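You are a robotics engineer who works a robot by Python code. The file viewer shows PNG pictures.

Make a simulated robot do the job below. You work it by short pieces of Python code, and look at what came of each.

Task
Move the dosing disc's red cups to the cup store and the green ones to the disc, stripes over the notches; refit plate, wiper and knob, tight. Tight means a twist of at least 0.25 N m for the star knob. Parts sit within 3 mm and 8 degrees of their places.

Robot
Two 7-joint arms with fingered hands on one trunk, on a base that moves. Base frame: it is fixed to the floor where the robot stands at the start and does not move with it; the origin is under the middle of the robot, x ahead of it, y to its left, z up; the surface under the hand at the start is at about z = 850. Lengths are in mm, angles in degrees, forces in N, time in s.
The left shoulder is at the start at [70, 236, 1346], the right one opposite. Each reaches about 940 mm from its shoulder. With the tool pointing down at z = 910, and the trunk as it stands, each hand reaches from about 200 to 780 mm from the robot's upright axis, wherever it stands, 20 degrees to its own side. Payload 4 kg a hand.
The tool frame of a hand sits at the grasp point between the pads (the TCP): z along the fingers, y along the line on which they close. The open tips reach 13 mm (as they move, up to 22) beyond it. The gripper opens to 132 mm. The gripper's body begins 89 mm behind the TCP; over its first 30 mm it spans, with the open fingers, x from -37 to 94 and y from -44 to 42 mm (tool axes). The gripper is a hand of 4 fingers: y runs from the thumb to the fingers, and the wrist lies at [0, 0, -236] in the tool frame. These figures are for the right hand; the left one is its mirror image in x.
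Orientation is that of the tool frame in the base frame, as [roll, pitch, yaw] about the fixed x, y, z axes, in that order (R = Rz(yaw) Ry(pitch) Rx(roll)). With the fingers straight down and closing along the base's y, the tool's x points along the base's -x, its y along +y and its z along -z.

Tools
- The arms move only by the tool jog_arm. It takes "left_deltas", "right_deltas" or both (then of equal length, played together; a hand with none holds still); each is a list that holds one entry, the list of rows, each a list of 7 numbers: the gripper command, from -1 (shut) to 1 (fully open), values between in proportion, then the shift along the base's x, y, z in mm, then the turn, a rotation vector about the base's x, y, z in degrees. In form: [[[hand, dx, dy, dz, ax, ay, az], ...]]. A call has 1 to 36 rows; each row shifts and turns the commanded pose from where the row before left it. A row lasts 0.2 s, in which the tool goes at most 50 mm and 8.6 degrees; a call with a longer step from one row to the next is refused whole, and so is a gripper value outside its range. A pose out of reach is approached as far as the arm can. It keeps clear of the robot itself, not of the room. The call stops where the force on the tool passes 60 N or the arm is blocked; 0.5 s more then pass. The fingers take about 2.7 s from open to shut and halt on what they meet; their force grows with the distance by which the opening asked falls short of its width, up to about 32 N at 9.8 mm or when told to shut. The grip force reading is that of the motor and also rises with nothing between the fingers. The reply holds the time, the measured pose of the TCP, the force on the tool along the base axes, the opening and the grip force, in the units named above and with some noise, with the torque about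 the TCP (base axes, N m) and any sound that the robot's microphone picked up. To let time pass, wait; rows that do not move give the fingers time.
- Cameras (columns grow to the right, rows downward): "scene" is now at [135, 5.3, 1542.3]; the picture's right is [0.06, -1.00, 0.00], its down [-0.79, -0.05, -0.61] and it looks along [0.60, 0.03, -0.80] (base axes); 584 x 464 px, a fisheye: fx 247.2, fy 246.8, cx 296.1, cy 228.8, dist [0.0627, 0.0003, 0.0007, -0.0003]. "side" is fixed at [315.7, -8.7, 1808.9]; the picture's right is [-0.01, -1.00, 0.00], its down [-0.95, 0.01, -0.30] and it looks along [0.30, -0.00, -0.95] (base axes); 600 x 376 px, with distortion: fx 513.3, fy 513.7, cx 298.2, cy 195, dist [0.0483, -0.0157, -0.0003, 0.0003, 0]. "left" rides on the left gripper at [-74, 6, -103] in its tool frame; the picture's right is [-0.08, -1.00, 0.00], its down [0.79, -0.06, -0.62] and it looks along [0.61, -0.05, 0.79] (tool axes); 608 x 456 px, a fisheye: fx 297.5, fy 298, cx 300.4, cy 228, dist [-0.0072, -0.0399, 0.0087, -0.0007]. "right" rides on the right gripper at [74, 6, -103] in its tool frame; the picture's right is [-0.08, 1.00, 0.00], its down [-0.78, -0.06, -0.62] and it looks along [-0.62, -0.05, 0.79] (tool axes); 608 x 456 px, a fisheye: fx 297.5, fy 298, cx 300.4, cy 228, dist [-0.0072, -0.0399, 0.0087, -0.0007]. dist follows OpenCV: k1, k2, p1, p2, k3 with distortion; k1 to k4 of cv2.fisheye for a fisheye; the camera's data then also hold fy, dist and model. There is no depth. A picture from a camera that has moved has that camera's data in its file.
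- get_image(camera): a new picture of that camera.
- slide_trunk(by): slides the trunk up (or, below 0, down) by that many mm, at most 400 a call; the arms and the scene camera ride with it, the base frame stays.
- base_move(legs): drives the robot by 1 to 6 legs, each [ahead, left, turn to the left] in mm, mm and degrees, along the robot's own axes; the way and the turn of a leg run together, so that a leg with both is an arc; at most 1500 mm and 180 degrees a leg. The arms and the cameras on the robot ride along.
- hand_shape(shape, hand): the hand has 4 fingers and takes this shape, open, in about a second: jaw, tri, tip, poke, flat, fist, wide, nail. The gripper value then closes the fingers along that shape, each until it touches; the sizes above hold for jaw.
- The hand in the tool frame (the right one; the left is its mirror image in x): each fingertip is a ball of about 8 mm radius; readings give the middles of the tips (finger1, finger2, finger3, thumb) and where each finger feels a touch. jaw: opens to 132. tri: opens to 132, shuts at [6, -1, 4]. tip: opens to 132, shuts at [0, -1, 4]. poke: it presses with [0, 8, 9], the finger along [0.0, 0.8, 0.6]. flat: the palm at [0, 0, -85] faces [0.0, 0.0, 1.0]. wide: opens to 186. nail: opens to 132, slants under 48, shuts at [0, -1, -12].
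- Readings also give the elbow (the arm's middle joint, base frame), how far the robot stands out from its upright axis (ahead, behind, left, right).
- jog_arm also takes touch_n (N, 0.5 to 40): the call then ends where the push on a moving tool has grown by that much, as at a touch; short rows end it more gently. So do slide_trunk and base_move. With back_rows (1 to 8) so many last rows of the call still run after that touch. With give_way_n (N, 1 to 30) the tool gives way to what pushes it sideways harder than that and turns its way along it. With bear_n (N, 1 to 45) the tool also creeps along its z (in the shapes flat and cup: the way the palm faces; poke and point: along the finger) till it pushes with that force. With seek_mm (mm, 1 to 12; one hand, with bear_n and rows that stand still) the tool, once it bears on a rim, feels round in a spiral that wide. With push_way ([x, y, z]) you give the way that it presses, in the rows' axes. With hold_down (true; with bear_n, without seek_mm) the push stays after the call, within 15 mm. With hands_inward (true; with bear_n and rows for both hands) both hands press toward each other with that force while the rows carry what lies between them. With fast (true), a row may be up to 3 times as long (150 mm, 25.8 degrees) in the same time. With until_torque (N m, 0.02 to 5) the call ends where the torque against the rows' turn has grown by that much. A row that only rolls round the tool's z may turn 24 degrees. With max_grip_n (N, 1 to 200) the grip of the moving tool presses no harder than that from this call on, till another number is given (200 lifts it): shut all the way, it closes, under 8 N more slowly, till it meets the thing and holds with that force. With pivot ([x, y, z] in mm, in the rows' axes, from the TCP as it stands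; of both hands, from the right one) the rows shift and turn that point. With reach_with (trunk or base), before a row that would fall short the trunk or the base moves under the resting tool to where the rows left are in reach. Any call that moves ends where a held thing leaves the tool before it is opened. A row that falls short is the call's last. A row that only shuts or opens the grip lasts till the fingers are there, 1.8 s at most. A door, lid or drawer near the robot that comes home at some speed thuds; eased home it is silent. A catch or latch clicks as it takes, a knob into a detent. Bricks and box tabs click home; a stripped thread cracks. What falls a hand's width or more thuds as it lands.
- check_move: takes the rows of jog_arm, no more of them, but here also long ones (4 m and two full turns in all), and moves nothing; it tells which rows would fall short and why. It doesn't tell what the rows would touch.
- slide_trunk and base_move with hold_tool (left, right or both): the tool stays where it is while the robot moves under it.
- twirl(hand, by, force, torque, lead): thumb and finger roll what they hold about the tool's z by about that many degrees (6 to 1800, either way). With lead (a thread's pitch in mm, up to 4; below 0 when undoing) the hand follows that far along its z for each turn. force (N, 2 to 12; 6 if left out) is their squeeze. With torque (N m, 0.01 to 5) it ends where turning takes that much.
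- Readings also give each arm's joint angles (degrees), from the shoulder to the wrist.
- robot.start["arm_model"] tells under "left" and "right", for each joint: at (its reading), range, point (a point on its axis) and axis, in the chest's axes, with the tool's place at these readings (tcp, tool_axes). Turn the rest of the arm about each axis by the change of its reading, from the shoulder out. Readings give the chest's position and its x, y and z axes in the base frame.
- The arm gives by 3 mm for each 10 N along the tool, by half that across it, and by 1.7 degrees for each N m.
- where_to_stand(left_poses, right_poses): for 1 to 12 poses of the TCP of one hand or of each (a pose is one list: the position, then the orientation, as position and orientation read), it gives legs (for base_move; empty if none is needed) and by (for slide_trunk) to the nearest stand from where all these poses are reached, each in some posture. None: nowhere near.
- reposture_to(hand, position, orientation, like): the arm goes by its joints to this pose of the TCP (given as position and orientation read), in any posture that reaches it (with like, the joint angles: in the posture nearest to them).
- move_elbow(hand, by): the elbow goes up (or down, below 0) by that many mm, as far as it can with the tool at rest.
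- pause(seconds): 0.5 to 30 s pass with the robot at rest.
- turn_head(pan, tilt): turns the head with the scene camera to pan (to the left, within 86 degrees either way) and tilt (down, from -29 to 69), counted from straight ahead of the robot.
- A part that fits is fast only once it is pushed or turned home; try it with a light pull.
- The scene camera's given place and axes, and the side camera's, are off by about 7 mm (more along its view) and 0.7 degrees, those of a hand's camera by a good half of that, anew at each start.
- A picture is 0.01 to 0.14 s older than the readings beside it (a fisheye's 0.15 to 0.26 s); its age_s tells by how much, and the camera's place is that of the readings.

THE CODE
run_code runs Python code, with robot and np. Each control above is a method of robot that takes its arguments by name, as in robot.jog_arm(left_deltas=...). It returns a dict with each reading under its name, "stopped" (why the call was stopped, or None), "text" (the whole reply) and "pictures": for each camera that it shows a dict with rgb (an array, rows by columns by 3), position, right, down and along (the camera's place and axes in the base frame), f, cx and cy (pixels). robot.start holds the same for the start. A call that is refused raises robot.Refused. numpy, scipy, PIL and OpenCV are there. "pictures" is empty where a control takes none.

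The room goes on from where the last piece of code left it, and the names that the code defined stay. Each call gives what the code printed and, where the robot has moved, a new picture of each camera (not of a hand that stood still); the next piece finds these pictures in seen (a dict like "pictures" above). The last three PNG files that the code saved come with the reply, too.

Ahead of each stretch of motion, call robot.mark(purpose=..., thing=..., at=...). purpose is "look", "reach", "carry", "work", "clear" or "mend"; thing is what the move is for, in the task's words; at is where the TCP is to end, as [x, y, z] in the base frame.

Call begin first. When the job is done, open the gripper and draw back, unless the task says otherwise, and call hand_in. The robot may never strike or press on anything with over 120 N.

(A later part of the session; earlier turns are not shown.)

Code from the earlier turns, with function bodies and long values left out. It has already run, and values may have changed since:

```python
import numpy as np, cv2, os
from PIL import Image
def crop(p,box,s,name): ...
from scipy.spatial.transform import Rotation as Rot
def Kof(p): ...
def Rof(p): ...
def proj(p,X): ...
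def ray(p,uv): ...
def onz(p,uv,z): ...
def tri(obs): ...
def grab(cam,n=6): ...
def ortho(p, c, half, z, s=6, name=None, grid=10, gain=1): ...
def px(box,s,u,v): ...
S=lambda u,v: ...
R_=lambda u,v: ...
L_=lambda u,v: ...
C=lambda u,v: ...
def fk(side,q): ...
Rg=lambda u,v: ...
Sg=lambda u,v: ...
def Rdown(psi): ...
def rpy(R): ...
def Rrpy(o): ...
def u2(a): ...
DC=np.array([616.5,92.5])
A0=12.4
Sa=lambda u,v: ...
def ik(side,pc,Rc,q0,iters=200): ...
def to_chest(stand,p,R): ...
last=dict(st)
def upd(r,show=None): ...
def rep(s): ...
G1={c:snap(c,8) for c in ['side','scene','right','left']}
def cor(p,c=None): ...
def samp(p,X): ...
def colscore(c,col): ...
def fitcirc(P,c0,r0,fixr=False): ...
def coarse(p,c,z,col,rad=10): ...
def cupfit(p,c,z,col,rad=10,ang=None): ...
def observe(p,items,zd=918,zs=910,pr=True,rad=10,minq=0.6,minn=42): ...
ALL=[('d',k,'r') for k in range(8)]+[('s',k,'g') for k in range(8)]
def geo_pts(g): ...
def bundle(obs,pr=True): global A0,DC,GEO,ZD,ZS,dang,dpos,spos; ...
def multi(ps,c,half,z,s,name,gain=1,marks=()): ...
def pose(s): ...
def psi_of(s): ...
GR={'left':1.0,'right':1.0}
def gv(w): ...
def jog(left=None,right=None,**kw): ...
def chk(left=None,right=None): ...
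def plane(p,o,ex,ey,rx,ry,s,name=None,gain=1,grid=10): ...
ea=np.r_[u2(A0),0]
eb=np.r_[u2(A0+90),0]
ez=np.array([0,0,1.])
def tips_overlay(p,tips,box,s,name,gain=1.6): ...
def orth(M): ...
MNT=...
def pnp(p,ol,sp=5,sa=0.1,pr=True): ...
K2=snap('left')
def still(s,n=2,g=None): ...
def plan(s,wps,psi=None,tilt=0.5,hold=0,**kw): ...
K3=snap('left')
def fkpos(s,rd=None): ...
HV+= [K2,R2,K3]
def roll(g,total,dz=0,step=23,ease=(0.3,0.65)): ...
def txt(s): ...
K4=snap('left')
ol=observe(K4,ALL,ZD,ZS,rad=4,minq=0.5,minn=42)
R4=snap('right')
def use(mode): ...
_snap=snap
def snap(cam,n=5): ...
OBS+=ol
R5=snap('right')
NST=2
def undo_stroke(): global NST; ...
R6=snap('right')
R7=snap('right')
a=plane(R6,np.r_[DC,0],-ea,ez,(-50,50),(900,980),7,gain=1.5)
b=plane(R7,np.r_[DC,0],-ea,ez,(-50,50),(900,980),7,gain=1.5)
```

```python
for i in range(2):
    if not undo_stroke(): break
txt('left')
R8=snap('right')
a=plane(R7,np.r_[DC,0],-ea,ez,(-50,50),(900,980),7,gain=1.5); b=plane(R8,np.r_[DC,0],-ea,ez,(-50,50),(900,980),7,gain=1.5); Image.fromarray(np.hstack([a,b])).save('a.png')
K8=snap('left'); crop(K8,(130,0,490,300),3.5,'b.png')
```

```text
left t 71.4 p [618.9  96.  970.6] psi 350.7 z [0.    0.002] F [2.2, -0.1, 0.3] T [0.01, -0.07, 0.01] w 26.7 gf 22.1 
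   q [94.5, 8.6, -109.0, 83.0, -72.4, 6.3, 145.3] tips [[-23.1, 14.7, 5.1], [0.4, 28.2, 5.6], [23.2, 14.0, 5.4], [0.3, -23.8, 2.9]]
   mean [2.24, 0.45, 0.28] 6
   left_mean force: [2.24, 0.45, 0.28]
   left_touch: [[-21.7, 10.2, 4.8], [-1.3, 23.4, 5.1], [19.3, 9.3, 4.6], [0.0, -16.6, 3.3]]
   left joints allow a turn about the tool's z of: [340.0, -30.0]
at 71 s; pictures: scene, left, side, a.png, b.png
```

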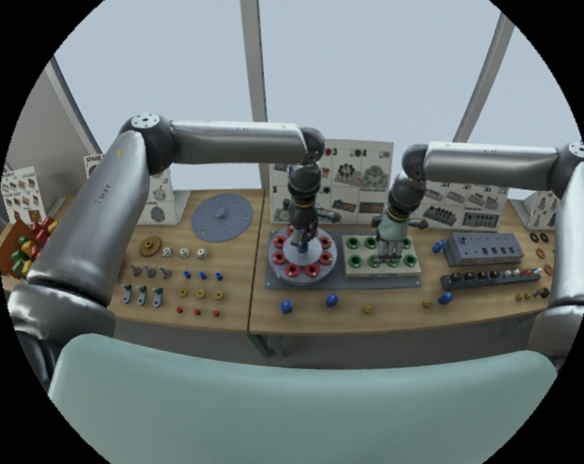

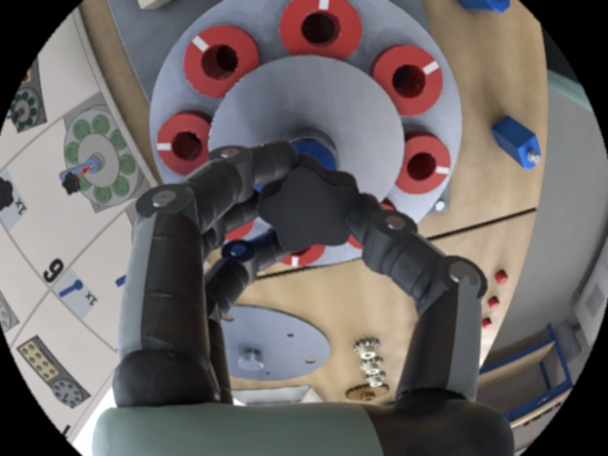

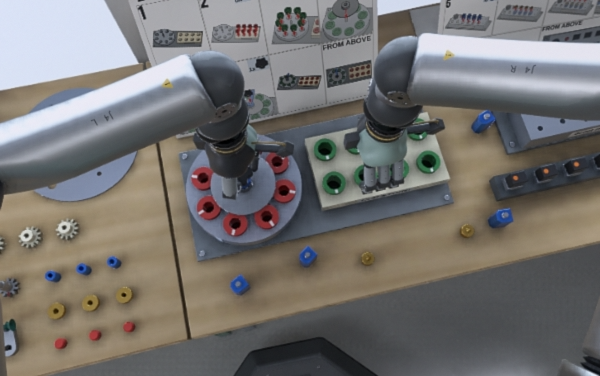

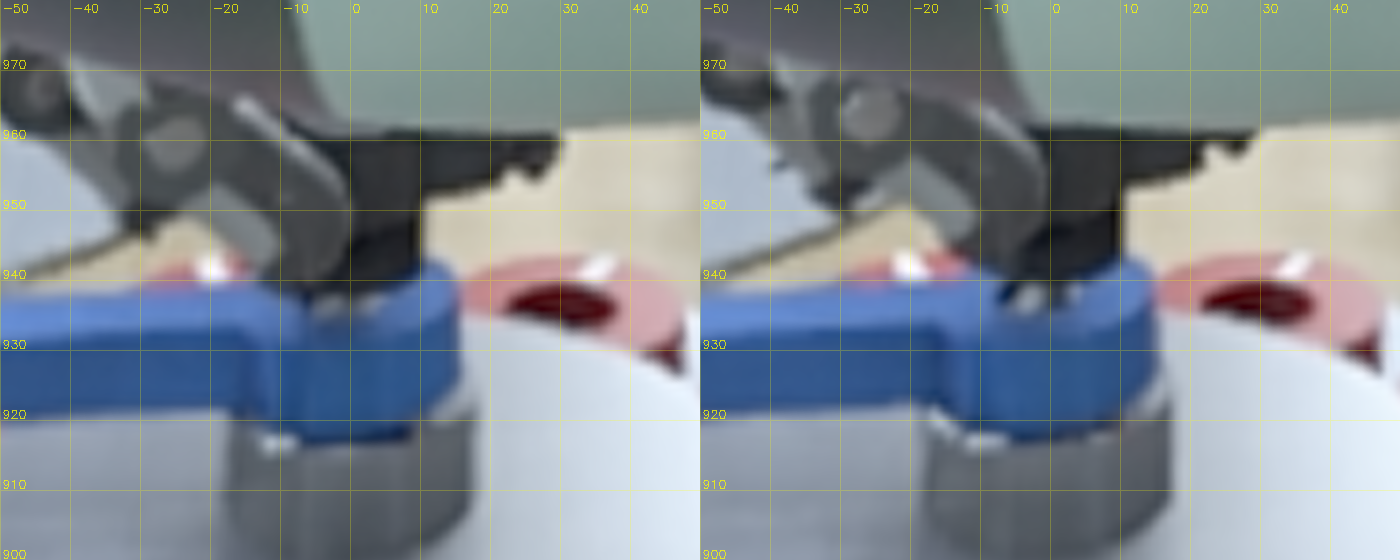

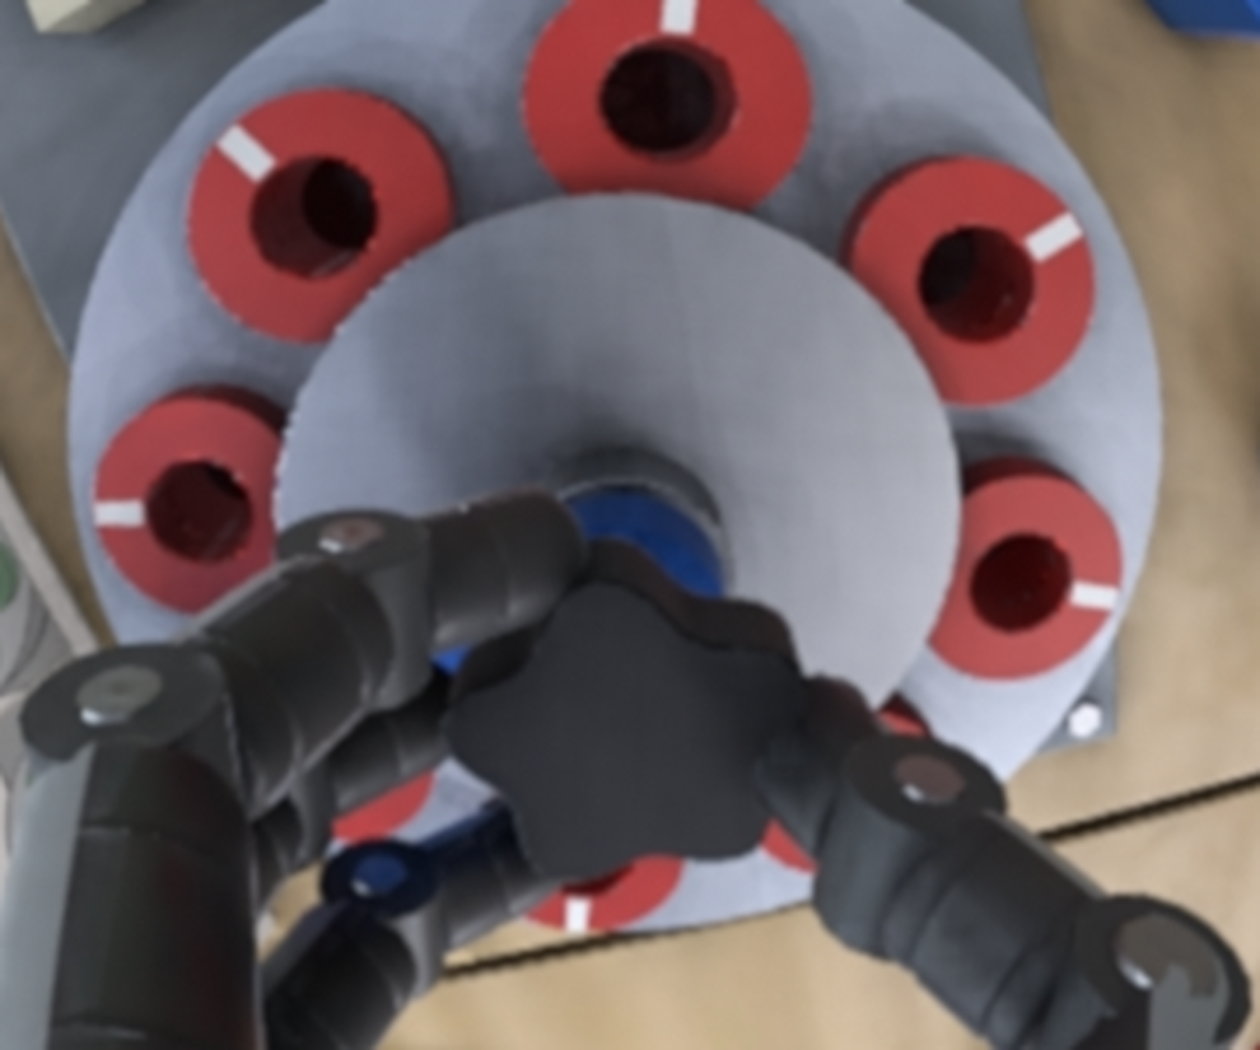

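```python
ol=observe(K8,ALL,ZD,ZS,rad=4,minq=0.5,minn=42); e,_=pnp(K8,ol); OBS+=ol; HV.append(K8)
KNOB_OFF=dict(p=pose('left')[0],psi=psi_of('left'))
def orthoc(p,c,half,z,s,**k): return ortho(cor(p),c,half,z,s,**k)
# bench height: match a patch of the seam between two views
for z in (844,847,850,853,856):
    ys=[]
    for p in (G1['left'],G1['right'],G1['side'],K8):
        y=np.arange(205,255,0.25); pr=np.mean([samp(cor(p),np.c_[np.full(len(y),560+d),y+d*0.22,np.full(len(y),z)]).sum(1) for d in np.arange(-15,16,3)],0); w=np.clip(np.median(pr)-pr-40,0,None)
        ys.append((w*y).sum()/w.sum())
    print(z,np.round(ys,1))
orthoc(G1['side'],(580,-20),(220,400),850,1.8,name='a.png',grid=20);
```

```text
left d 3 [542.3 107.3] [-0.2  0.8] r 10.4 e 0.07 n 61 da -0.4 q 0.75
left d 4 [554.9  50.5] [-0.2  0.9] r 10.2 e 0.08 n 67 da -0.6 q 0.80
left d 5 [604.1  19.3] [-0.1  1.1] r 10.0 e 0.11 n 57 da -1.7 q 0.79
left d 6 [660.9  31.6] [-0.2  0.9] r 10.4 e 0.15 n 67 da -0.4 q 0.82
left d 7 [692.   80.4] [-0.4  0.6] r 10.2 e 0.17 n 67 da 0.8 q 0.73
left 5 shift [ 0.03 -0.96  0.27  0.01 -0.05 -0.01] sd [0.33 0.3  0.24 0.1  0.1  0.06] px 0.16 given-reading [-1.  -1.1 -0. ]
844 [235.3 240.2 237.6 210.8]
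847 [235.5 238.2 237.1 210.3]
850 [235.8 236.1 236.5 209.9]
853 [235.9 234.1 235.9 209.3]
856 [236.2 232.  235.4 208.6]
at 71 s; pictures: a.png
```

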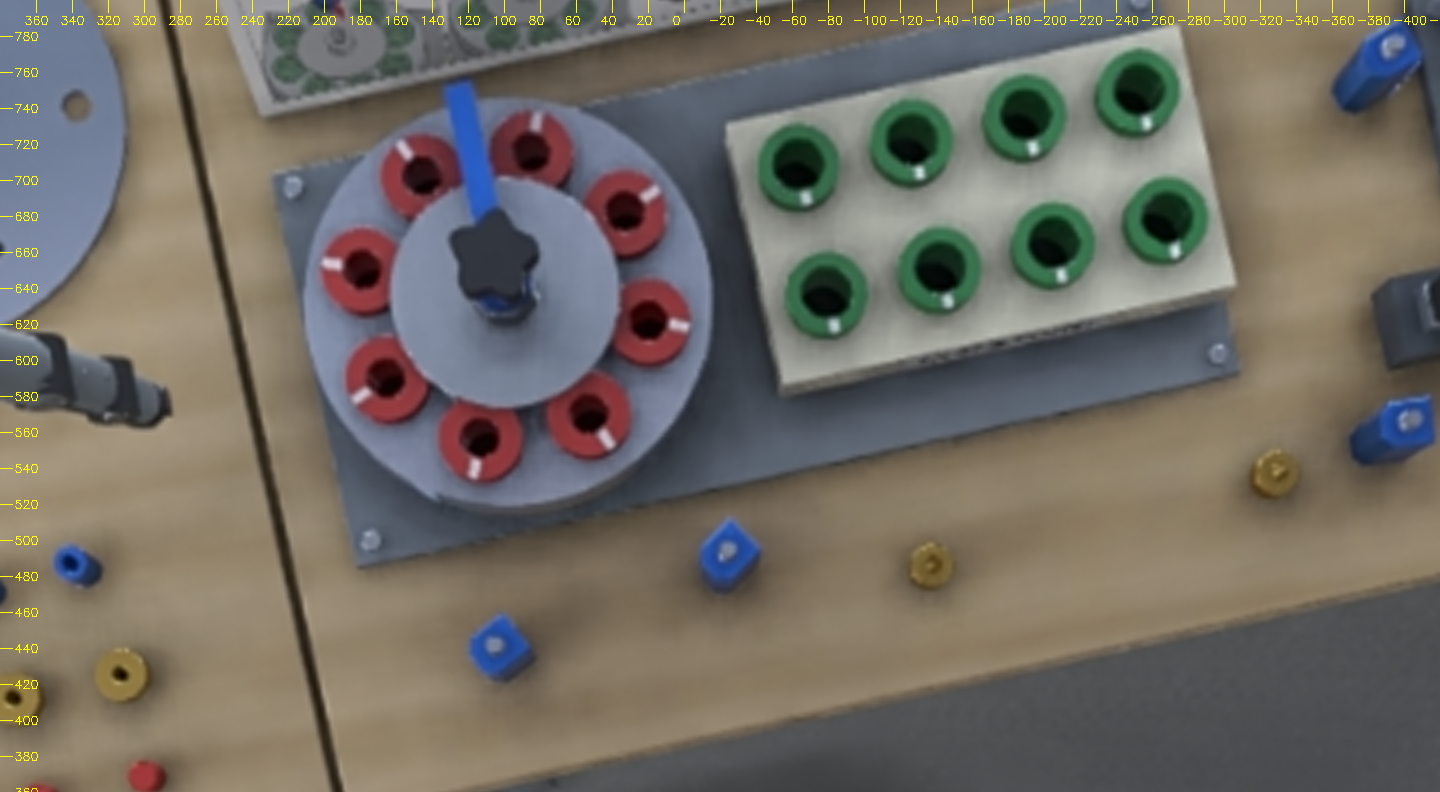

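```python
def after(s,pre,*a,**kw):
    """plan that starts where the rows pre end"""
    keep=(last[s+'_position'],GR[s]); last[s+'_position']=list(np.array(keep[0])+np.sum([r[1:4] for r in pre],0)); GR[s]=pre[-1][0]
    try: return pre+plan(s,*a,**kw)
    finally: last[s+'_position'],GR[s]=keep
KP=np.array([565.,290.])
robot.mark(purpose='carry',thing='star knob, to the bench',at=[565,290,876])
p0=pose('left')[0]
rows=after('left',[[-1,0,0,3,0,0,0],[-1,0,0,6,0,0,0]],[[*p0[:2],1005],[*KP,985],[*KP,886]],psi=320,vmax=35,blend=30,rot=(0.1,0.8))
jog(left=rows); rep('left')
jog(left=[[-1,0,0,-2.5,0,0,0]]*8,touch_n=2.5); rep('left'); txt('left')
```

```text
left t 75.1 p [564.1 289.3 885.9] psi 320.0 z [-0.     0.002] F [0.2, 0.2, -0.1] T [0.0, -0.01, -0.01] w 25.0 gf 16.9 
   q [92.8, 33.4, -123.5, 94.6, -57.9, -0.3, 100.4] tips [[-23.1, 14.7, 5.1], [-0.6, 26.7, 4.7], [23.0, 8.1, 3.2], [-0.4, -22.1, 2.4]]
STOPPED: stopped in row 6 (left hand): the force on the tool changed by as much as was asked; the commanded pose now lies on the row's line, as far along as the tool got
left t 76.9 p [563.6 288.1 875.4] psi 320.0 z [-0.001  0.001] F [-0.7, 0.3, 1.4] T [-0.01, 0.04, 0.01] w 24.4 gf 19.7 
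   q [91.4, 33.0, -123.6, 93.7, -57.1, -1.0, 100.0] tips [[-23.1, 14.7, 5.1], [-0.6, 26.7, 4.7], [23.5, 7.0, 3.9], [-0.8, -20.5, 2.5]]
   left_touch: [[-20.8, 11.1, 4.8], [-2.5, 22.6, 4.6], [17.1, 10.4, 2.3], [-2.0, -16.1, 2.9]]
   left joints allow a turn about the tool's z of: [280.0, -80.0]
   stopped in row 6 (left hand): the force on the tool changed by as much as was asked; the commanded pose now lies on the row's line, as far along as the tool got
at 77 s; pictures: scene, left, side
```

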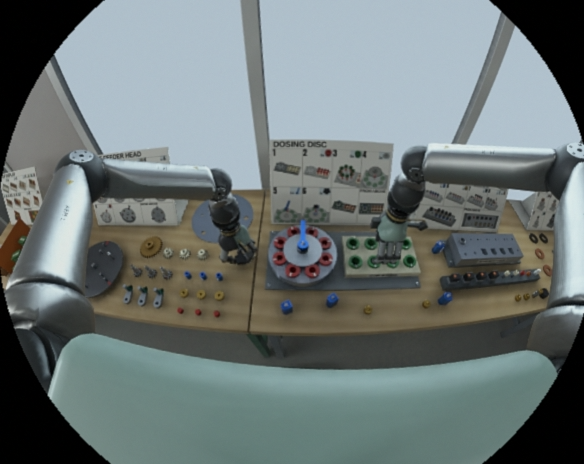

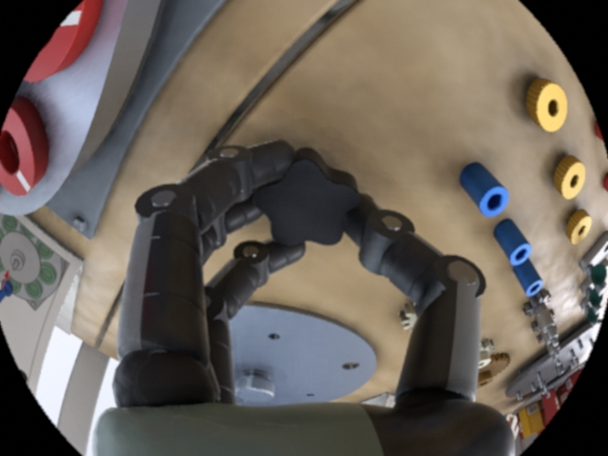

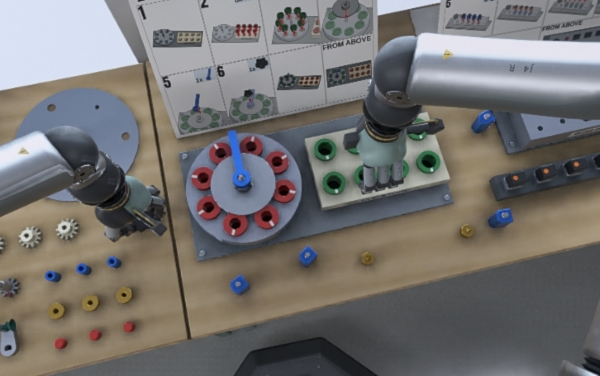

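```python
R9=snap('right',8); S9=snap('side',8); K9=snap('left')
plane(R9,np.r_[DC,0],-ea,ez,(-100,50),(890,970),8,'a.png',gain=1.5)
multi([S9],DC+[40,10],(75,50),937,7,'b.png',gain=1.2,marks=[(*DC,15,5)])
multi([K9],[563,289],45,876.5,8,'c.png',gain=1.8,marks=[(563.6,288.1,22,15.5)])
```

```text
at 77 s; pictures: a.png, b.png, c.png
```

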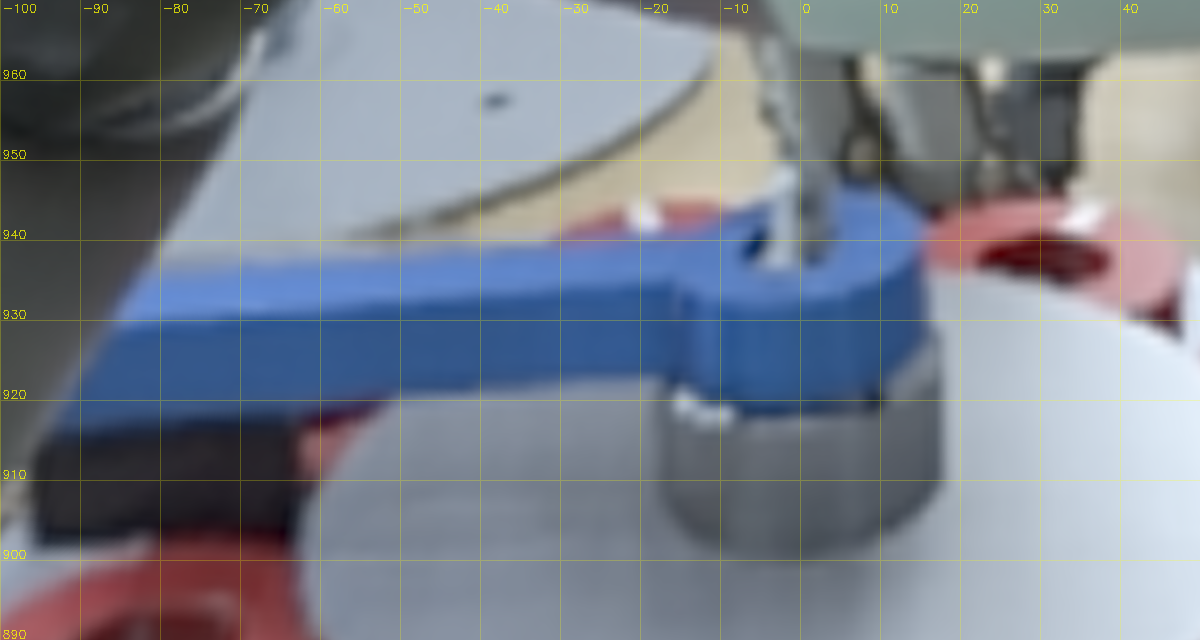

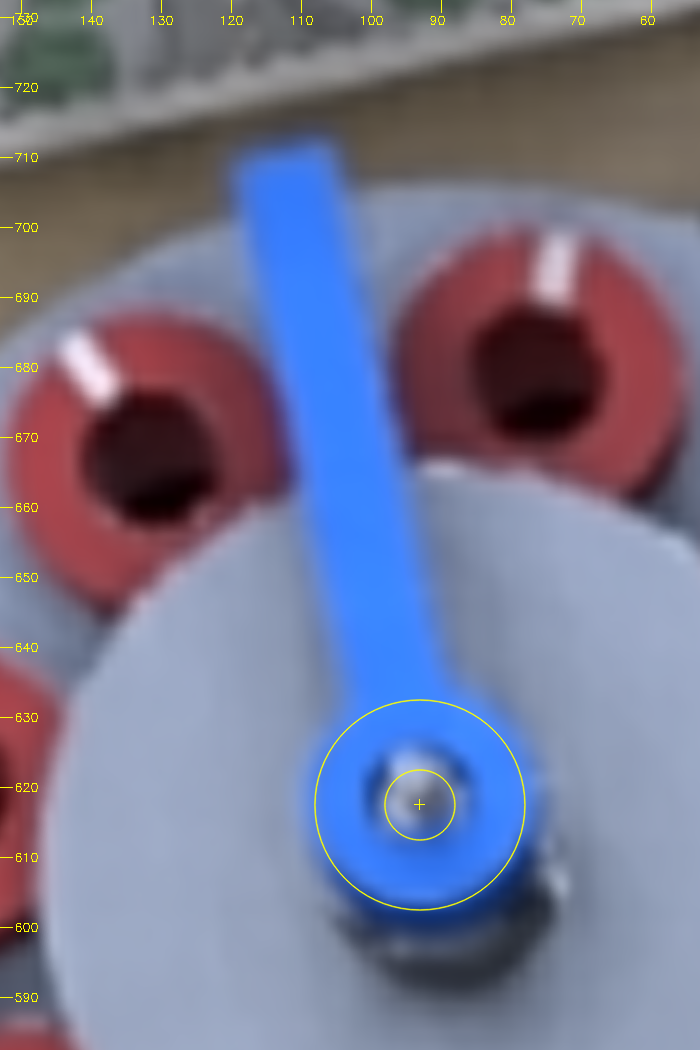

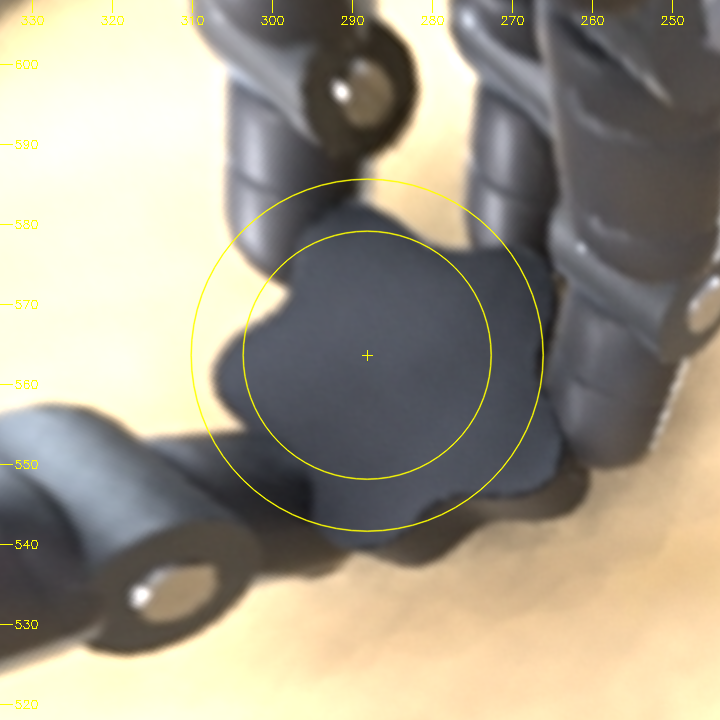

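```python
def addturn(rows,rv,lo=0,hi=None):
    hi=len(rows) if hi is None else hi
    for r_ in rows[lo:hi]:
        for i in range(3): r_[4+i]+=float(rv[i])/(hi-lo)
    return rows
def fixpre(rows): return rows
robot.mark(purpose='clear',thing='star knob',at=[563,288,930])
KN_PARK=dict(p=pose('left')[0],psi=psi_of('left'))
jog(left=[[gv(58),0,0,0,0,0,0]]+still('left',1,gv(58)))
K10=snap('left'); multi([K10],[563,289],45,876.5,8,'c.png',gain=1.8,marks=[(563.6,288.1,22,15.5)])
WG=np.r_[DC,0]+46*ea
robot.mark(purpose='reach',thing='wiper',at=[float(WG[0]),float(WG[1]),935])
p0=pose('left')[0]
rows=plan('left',[[*p0[:2],965],[WG[0]-20,WG[1]+30,990],[WG[0]+2,WG[1],962]],psi=A0+270,w=36,vmax=35,blend=30,rot=(0.2,0.9),wspan=(0.25,0.8))
n=len(rows); addturn(rows,4.5*eb,n-5,n)
jog(left=rows+still('left',2,gv(36))); rep('left')
W0=snap('left'); ol=observe(W0,ALL,ZD,ZS,rad=4,minq=0.5,minn=42); e,W0c=pnp(W0,ol); OBS+=ol; HV.append(W0)
```

```text
left t 82.3 p [663.7 103.5 964. ] psi 282.4 z [-0.078 -0.01 ] F [0.1, 0.3, 0.2] T [0.02, 0.0, 0.02] w 35.0 gf 0.0 
   q [97.4, -0.2, -120.8, 64.6, -66.5, 23.4, 68.8] tips [[-23.4, 26.2, 5.4], [-0.1, 26.1, 6.0], [23.4, 26.1, 5.8], [-0.1, -27.0, 3.7]]
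left d 0 [679.5 140.4] [-0.5  3.8] r 10.0 e 0.12 n 44 da -31.8 q 0.53
left d 1 [630.5 171.9] [-0.4  3.8] r 10.4 e 0.12 n 64 da -0.1 q 0.75
left d 2 [573.5 159.4] [-0.5  3.8] r 10.4 e 0.11 n 67 da 0.2 q 0.76
left d 5 [604.  22.] [-0.2  3.8] r 10.2 e 0.07 n 59 da 0.6 q 0.78
left d 6 [661.1  34.2] [0.  3.5] r 10.4 e 0.09 n 49 da -0.3 q 0.66
left s 0 [624.2 -72.2] [0.1 4.1] r 13.5 e 0.13 n 67 da 2.8 q 0.77
left s 1 [ 637.6 -132.6] [0.2 4.2] r 13.4 e 0.18 n 59 da 2.3 q 0.65
left s 4 [692.5 -57.5] [0.1 3.9] r 13.7 e 0.18 n 67 da 2.1 q 0.76
left s 5 [ 705.9 -117.8] [0.2 4.1] r 13.5 e 0.21 n 67 da 2.7 q 0.71
left s 6 [ 719.2 -178.2] [0.3 4.2] r 13.3 e 0.16 n 65 da 3.0 q 0.64
left 10 shift [ 0.29 -3.59 -0.01 -0.05  0.02 -0.12] sd [0.28 0.25 0.17 0.06 0.09 0.03] px 0.18 given-reading [ 0.1 -0.3  0.3]
at 82 s; pictures: scene, left, side, c.png
```

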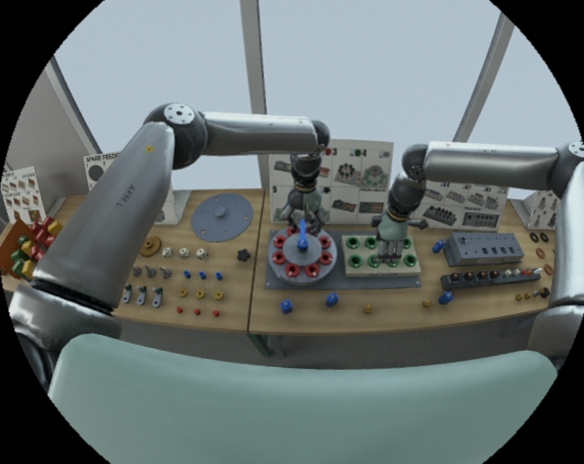

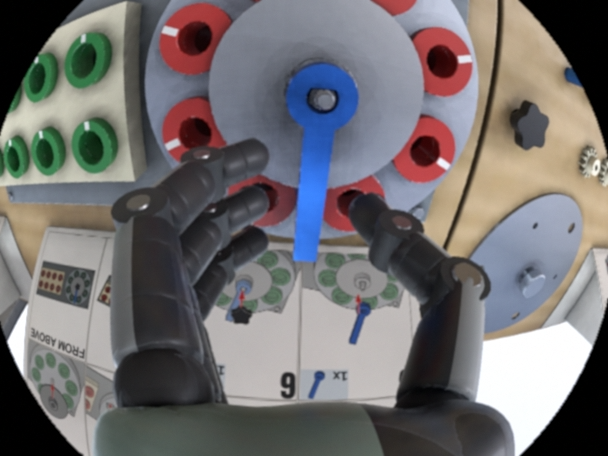

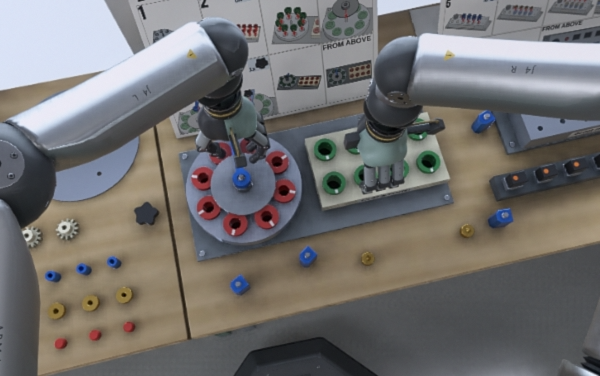

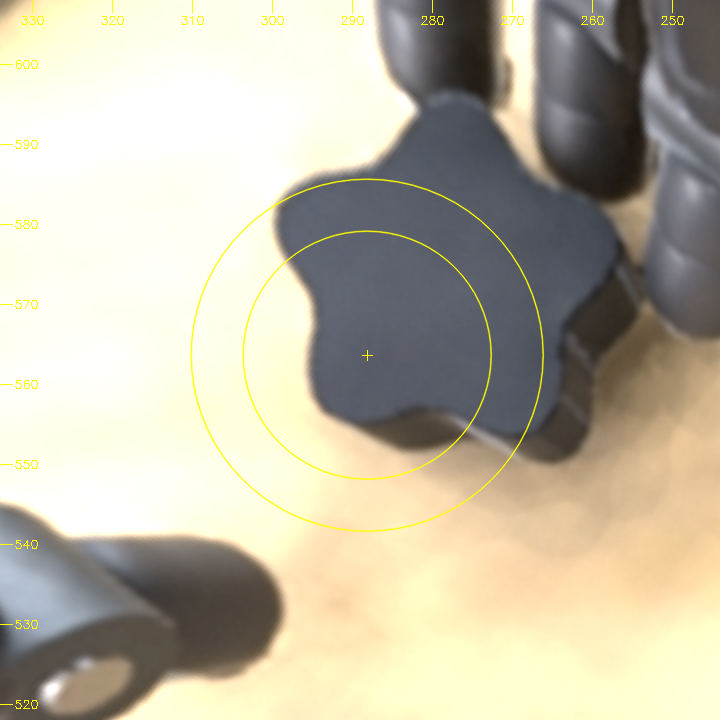

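```python
OBS=[o for o in OBS if not(o[0] is W0 and o[1]=='d' and o[2]==0)]
bundle(OBS)
def locate(p,items=None,pr=False,**kw):
    ol=observe(p,items or ALL,ZD,ZS,rad=5,minq=0.55,minn=45,pr=pr)
    e,q=pnp(p,ol); p['fix']=q; p['e']=e
    R=Rot.from_rotvec(np.radians(e[3:])).as_matrix()@p['Rt']; p['Rtrue']=R
    p['true']=p['position']+e[:3]-R@MNT[p['cam']][0]
    return ol
_cor=cor
def cor(p,c=None): return p['fix'] if (c is None and 'fix' in p) else _cor(p,c)
for p in HV:
    if p['cam']=='left': pnp(p,[o for o in OBS if o[0] is p])
locate(W0,[i for i in ALL if i[:2]!=('d',0)]); print(W0['true'],W0['tcp'])
multi([W0],DC+[30,8],(65,45),939,8,'a.png',gain=1.2,marks=[(*DC,16,5),(*WG[:2],7)])
multi([W0],[572,280],45,876.5,8,'c.png',gain=1.8)
```

```text
GEO [617.85  94.   904.85  76.25  12.39 624.52 -75.74 888.84  62.01  70.01  12.41] 
 sd [0.54 0.62 2.03 0.22 0.15 0.64 0.68 2.06 0.19 0.23 0.16] rms 0.56
left [-3.15 -0.63  0.41  0.19  0.23  0.05] [0.72 1.25 1.58 0.12 0.11 0.13]
right [-3.74  1.17 -0.01 -0.02  0.14  0.59] [1.12 1.42 1.66 0.11 0.14 0.14]
scene [-2.31  1.15 -7.95  0.18 -0.   -0.19] [2.81 3.03 2.63 0.23 0.21 0.16]
side [-1.39  3.72  0.94  0.2   0.11 -0.15] [2.63 3.26 2.65 0.2  0.16 0.16]
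view max [1.87 0.92 0.91 0.05 0.06 0.09]
left 3 shift [-0.64  0.24  0.33  0.    0.    0.01] sd [0.73 0.76 1.48 0.1  0.1  0.08] px 0.05 given-reading [ 0.2 -0.8  0.4]
left 10 shift [ 1.23 -0.13  0.01 -0.01  0.01 -0.03] sd [0.68 0.48 0.96 0.09 0.09 0.06] px 0.09 given-reading [-0.4 -0.1  1.6]
left 9 shift [ 0.88 -0.56 -0.31  0.02  0.03  0.01] sd [0.41 0.36 0.26 0.08 0.1  0.05] px 0.21 given-reading [-1.2 -1.1 -0.4]
Traceback (most recent call last):
  File "code39", line 13, in <module>
    if p['cam']=='left': pnp(p,[o for o in OBS if o[0] is p])
                         ~~~^^^^^^^^^^^^^^^^^^^^^^^^^^^^^^^^^
  File "code23", line 8, in pnp
    r=least_squares(f,np.zeros(6),loss='soft_l1',f_scale=1.5); sd=np.sqrt(np.diag(np.linalg.inv(r.jac.T@r.jac)))
  File "code23", line 7, in <lambda>
    f=lambda e:np.r_[((proj(mk(e),X)-uv)/0.25).ravel(),e[:3]/sp,e[3:]/sa]
                       ~~~~^^^^^^^^^
  File "code2", line 8, in proj
    X=np.atleast_2d(np.asarray(X,float)); c=(X-p['position'])@Rof(p).T
                                             ~^~~~~~~~~~~~~~
ValueError: operands could not be broadcast together with shapes (1,0) (3,)
at 82 s; pictures: none, as the robot has not moved
```

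```python
for p in (K2,K3,K4,K8): pnp(p,[o for o in OBS if o[0] is p])
locate(W0,[i for i in ALL if i[:2]!=('d',0)]); print(W0['true'],W0['tcp'])
WG=np.r_[DC,0]+46*ea
multi([W0],DC+[30,8],(65,45),939,8,'a.png',gain=1.2,marks=[(*DC,16,5),(*WG[:2],7)])
multi([W0],[572,280],45,876.5,8,'c.png',gain=1.8)
```

```text
left 4 shift [ 0.09  1.07  0.39  0.04 -0.01  0.07] sd [0.31 0.3  0.36 0.1  0.1  0.07] px 0.22 given-reading [-0.3 -0.8  0.7]
left 5 shift [-0.86  0.43 -0.24 -0.05  0.02  0.03] sd [0.3  0.3  0.24 0.09 0.1  0.07] px 0.39 given-reading [-0.9 -0.9  0.4]
left 5 shift [-0.81  0.36 -0.09  0.01 -0.01 -0.01] sd [0.29 0.28 0.21 0.1  0.09 0.05] px 0.11 given-reading [-1.2 -0.5  1. ]
left 5 shift [-0.57 -0.12  0.17  0.01 -0.04  0.  ] sd [0.32 0.3  0.24 0.1  0.09 0.06] px 0.15 given-reading [-1.  -1.1 -0. ]
left 9 shift [ 0.4  -1.86 -0.26 -0.02  0.04 -0.09] sd [0.28 0.27 0.17 0.06 0.09 0.03] px 0.15 given-reading [ 0.1 -0.3  0.3]
[664.17673006 101.1842181  963.94034302] [663.7 103.5 964. ]
at 82 s; pictures: a.png, c.png
```

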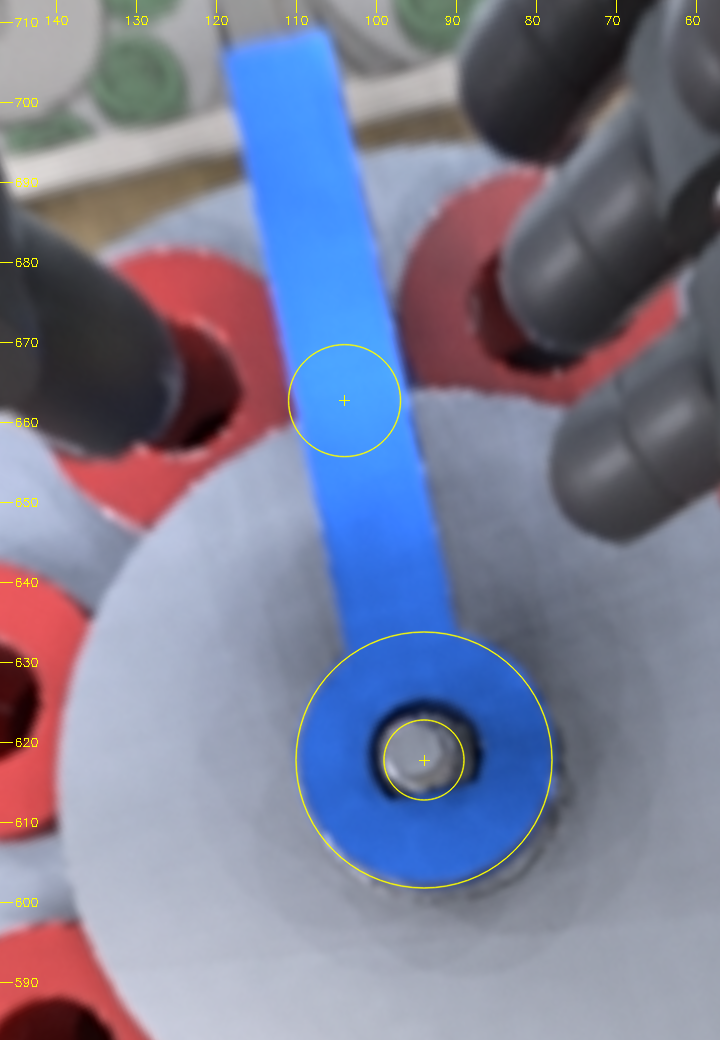

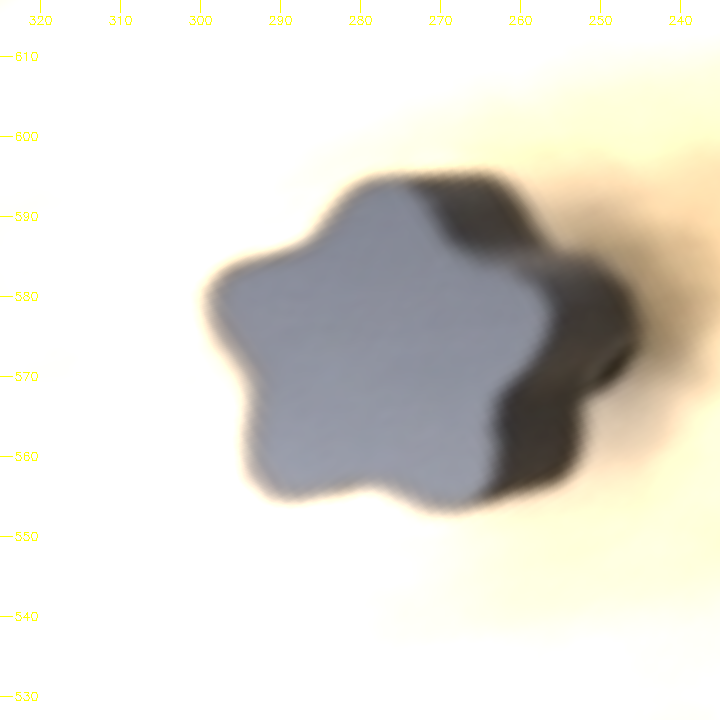

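```python
def line(s,d,n,g=None,rv=(0,0,0),hold=0):
    w=np.ones(n)
    if n>=3: w[0]=0.7; w[-1]=0.5
    w/=w.sum(); g=GR[s] if g is None else g
    return [[g,*[float(a*x) for x in d],*[float(a*x) for x in rv]] for a in w]+[[g,0,0,0,0,0,0] for _ in range(hold)]
def shut(n=3): return [[-1,0,0,0,0,0,0] for _ in range(n)]
d=np.array([WG[0],WG[1]-0.4,934.2])-W0['true']
jog(left=line('left',d,4,rv=(0,0,-0.7),hold=1)+shut(4),max_grip_n=20); rep('left'); txt('left')
W1=snap('left'); locate(W1,pr=True); print(W1['true'])
plane(snap('right'),np.r_[DC,0],-ea,ez,(-100,50),(890,970),8,'a.png',gain=1.5);
```

```text
left t 85.4 p [662.6 104.5 933.1] psi 281.8 z [-0.08 -0.01] F [1.2, -0.2, -0.9] T [0.01, -0.05, 0.01] w 10.4 gf 20.1 
   q [94.2, -1.0, -122.1, 62.3, -64.8, 22.1, 67.5] tips [[-22.9, 13.5, 5.1], [0.5, 13.4, 5.0], [23.2, 12.3, 5.1], [0.0, -12.9, 2.7]]
   left_mean force: [0.19, -0.44, -0.05]
   left_touch: [[-22.7, 7.9, 4.4], [-0.2, 6.4, 5.0], [23.4, 6.2, 5.2], [0.5, -7.1, 3.6]]
   left joints allow a turn about the tool's z of: [260.0, -120.0]
left d 1 [631.  168.4] [-0.2 -0.7] r 10.3 e 0.11 n 62 da -0.4 q 0.73
left d 2 [574.4 155.9] [ 0.1 -0.7] r 10.4 e 0.11 n 65 da 0.3 q 0.75
left d 5 [604.6  19. ] [0.2 0. ] r 10.2 e 0.06 n 59 da 0.2 q 0.76
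left d 6 [661.5  31.1] [ 0.  -0.3] r 10.6 e 0.16 n 60 da -0.4 q 0.70
left s 0 [624.7 -75.3] [0.2 0.5] r 13.5 e 0.18 n 67 da 2.7 q 0.76
left s 4 [693.  -60.7] [0.1 0. ] r 13.7 e 0.14 n 67 da 2.3 q 0.73
left s 5 [ 706.4 -121.2] [0.2 0.1] r 13.5 e 0.18 n 66 da 2.8 q 0.67
left 7 shift [ 0.09  0.28  0.55  0.02  0.08 -0.06] sd [0.25 0.24 0.14 0.07 0.1  0.03] px 0.16 given-reading [-0.1  0.   0.1]
[662.43666314 104.7570152  933.64695656]
at 85 s; pictures: scene, left, side, a.png
```

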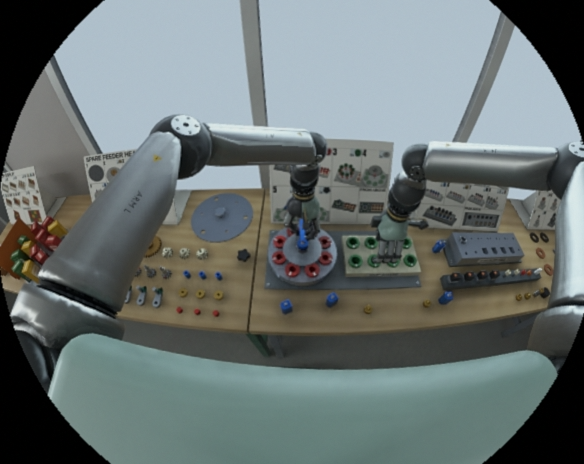

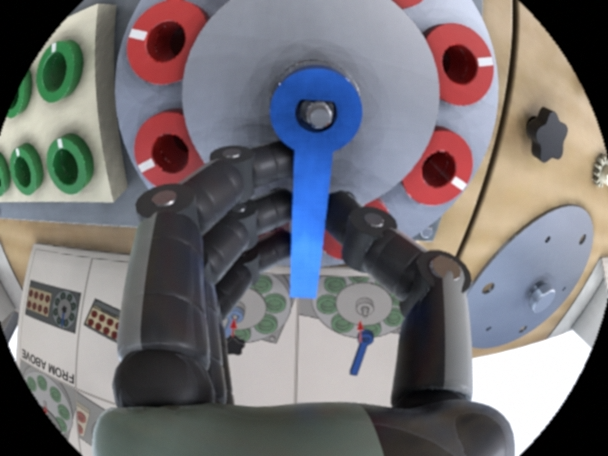

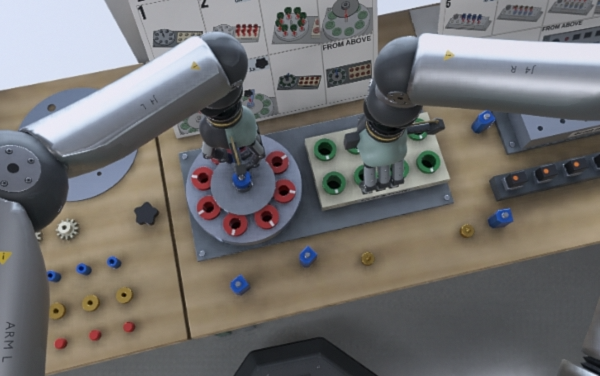

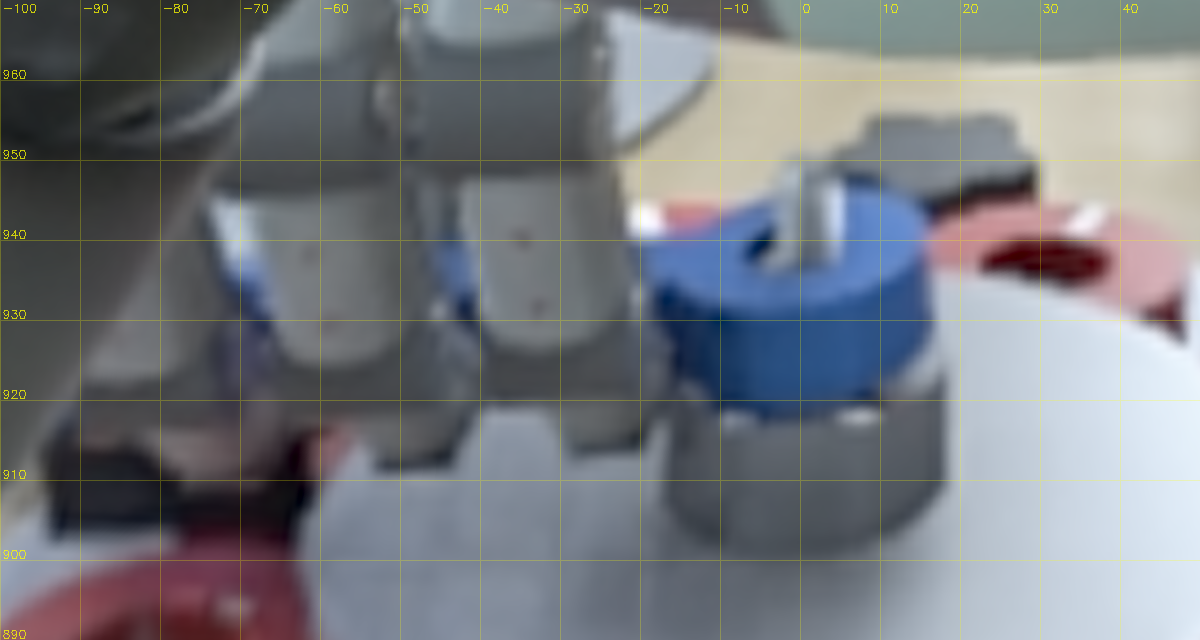

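```python
robot.mark(purpose='carry',thing='wiper, off the spindle and aside',at=[590,400,935])
rv=-4.55*eb
pre=[[-1,0,0,2.3,*map(float,rv/2)],[-1,0,0,2.8,*map(float,rv/2)],[-1,0,0,4,0,0,0],[-1,0,0,6,0,0,0],[-1,0,0,8,0,0,0],[-1,0,0,8,0,0,0]]
jog(left=pre,touch_n=6); rep('left')
W2=snap('left'); crop(W2,(220,20,420,320),4,'a.png')
```

```text
left t 87.2 p [662.4 104.5 964. ] psi 281.8 z [-0.002  0.003] F [0.4, -0.2, -0.5] T [-0.02, 0.0, -0.01] w 10.4 gf 19.9 
   q [99.3, 2.6, -120.6, 72.3, -63.7, 17.6, 73.1] tips [[-22.9, 13.5, 5.1], [0.5, 13.4, 5.0], [23.2, 12.3, 5.1], [0.0, -12.9, 2.7]]
at 87 s; pictures: scene, left, side, a.png
```

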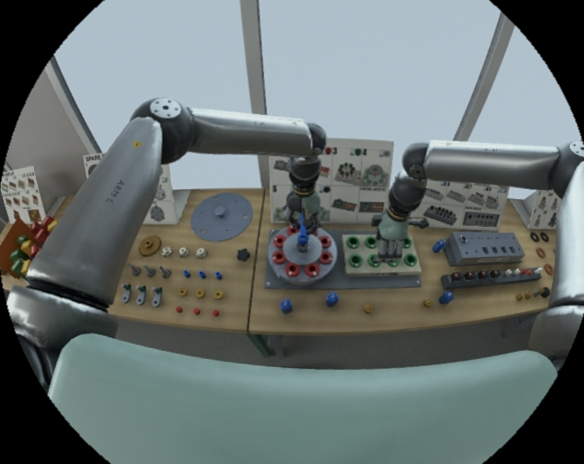

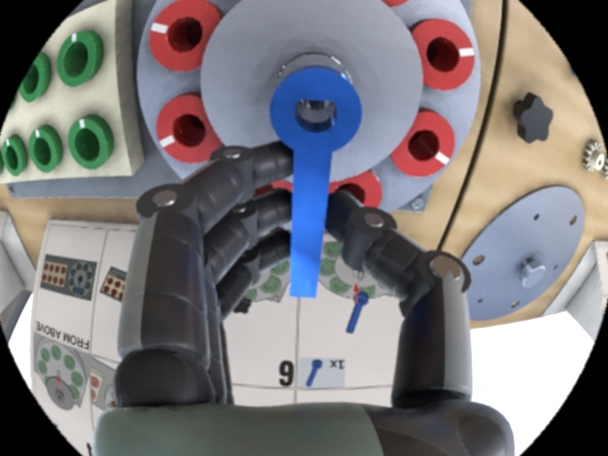

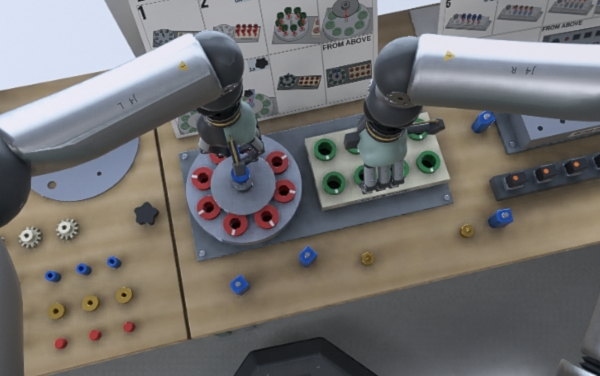

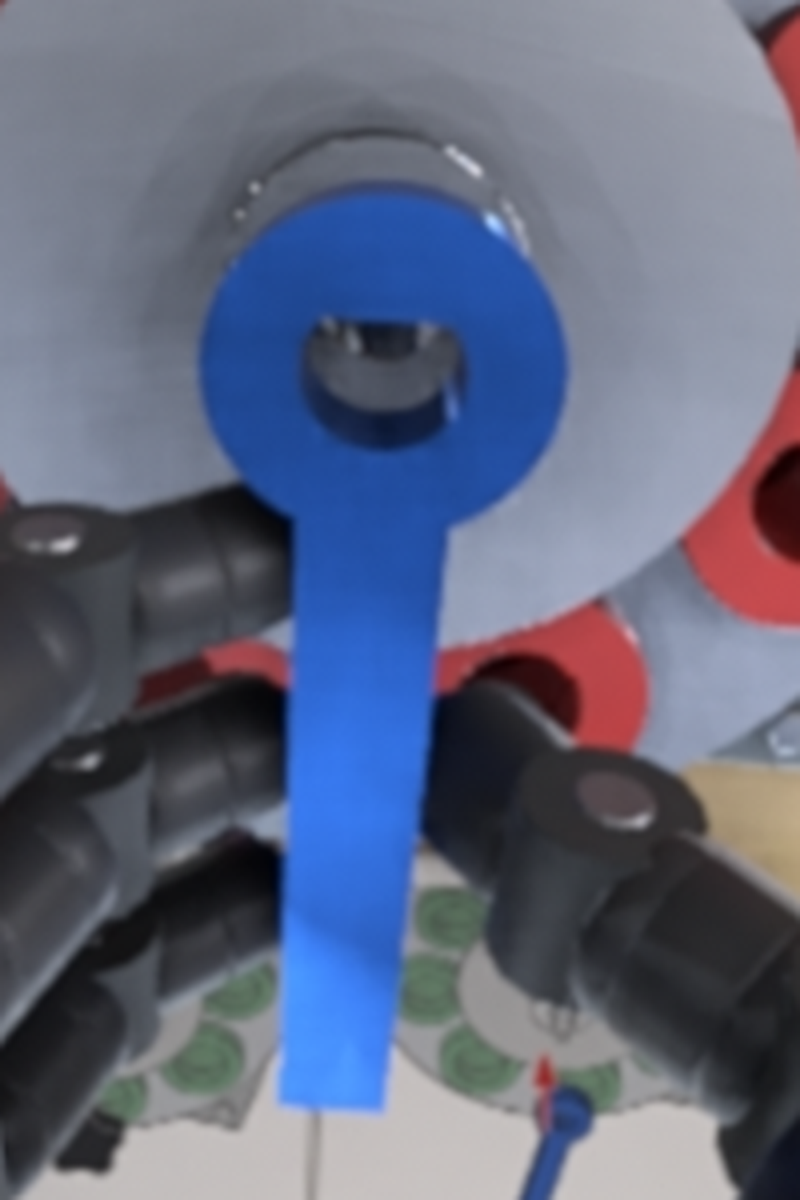

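```python
WIP_OFF=pose('left')[0].copy()
rl=plan('left',[[662,106,985],[610,330,980],[590,400,945]],vmax=38,blend=30,tilt=0)
rr=still('right',3)+plan('right',[[630,-100,995],[*DC+[2,-15],995],[*DC,970]],w=52,vmax=35,blend=30,hold=2)
print(len(rl),len(rr))
robot.mark(purpose='reach',thing='plate (right hand), while the left carries the wiper aside',at=[*map(float,DC),924])
jog(rl,rr); rep('left'); rep('right')
P0=snap('right'); ol=locate(P0,pr=True); OBS+=ol; HV.append(P0); print(P0['true'])
multi([P0],DC,40,925,10,'a.png',gain=1.2,marks=[(*DC,17.5,7)])
```

```text
11 15
left t 91.1 p [591.7 398.6 943.6] psi 281.8 z [-0.003  0.005] F [-0.4, -0.7, 0.1] T [-0.05, 0.01, 0.0] w 10.3 gf 19.8 
   q [103.1, 41.0, -128.1, 88.5, -61.0, 10.3, 48.6] tips [[-22.9, 13.5, 5.1], [0.2, 12.0, 4.6], [23.2, 12.3, 5.1], [-0.1, -13.7, 3.1]]
right t 91.1 p [617.7  92.7 970.4] psi 192.5 z [-0.004  0.001] F [0.4, 0.3, -0.9] T [0.02, -0.03, 0.0] w 53.0 gf 0.0 
   q [100.0, 3.2, -116.7, 82.1, -65.2, 13.3, -12.9] tips [[23.0, 34.4, 5.3], [0.2, 33.8, 4.9], [-22.9, 33.9, 4.6], [0.0, -36.3, 2.5]]
right d 1 [631.5 167.1] [ 0.3 -1.9] r 10.4 e 0.16 n 58 da 0.6 q 0.70
right d 2 [574.5 154.7] [ 0.2 -1.9] r 10.5 e 0.13 n 46 da 0.4 q 0.57
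right d 4 [555.7  48.4] [ 0.3 -2. ] r 10.4 e 0.07 n 63 da -0.9 q 0.75
right d 5 [604.8  17.1] [ 0.3 -1.8] r 10.3 e 0.12 n 56 da -0.9 q 0.81
right d 6 [661.6  29.5] [ 0.1 -2. ] r 10.5 e 0.19 n 64 da -0.0 q 0.82
right d 7 [692.8  78.7] [-0.1 -1.9] r 10.5 e 0.11 n 67 da -0.1 q 0.77
right 6 shift [-0.24  2.01  0.31 -0.05 -0.01 -0.  ] sd [0.31 0.29 0.24 0.09 0.09 0.05] px 0.12 given-reading [-0.5 -0.8 -0.6]
[616.94787032  93.86291982 970.0689229 ]
at 91 s; pictures: scene, right, left, side, a.png
```

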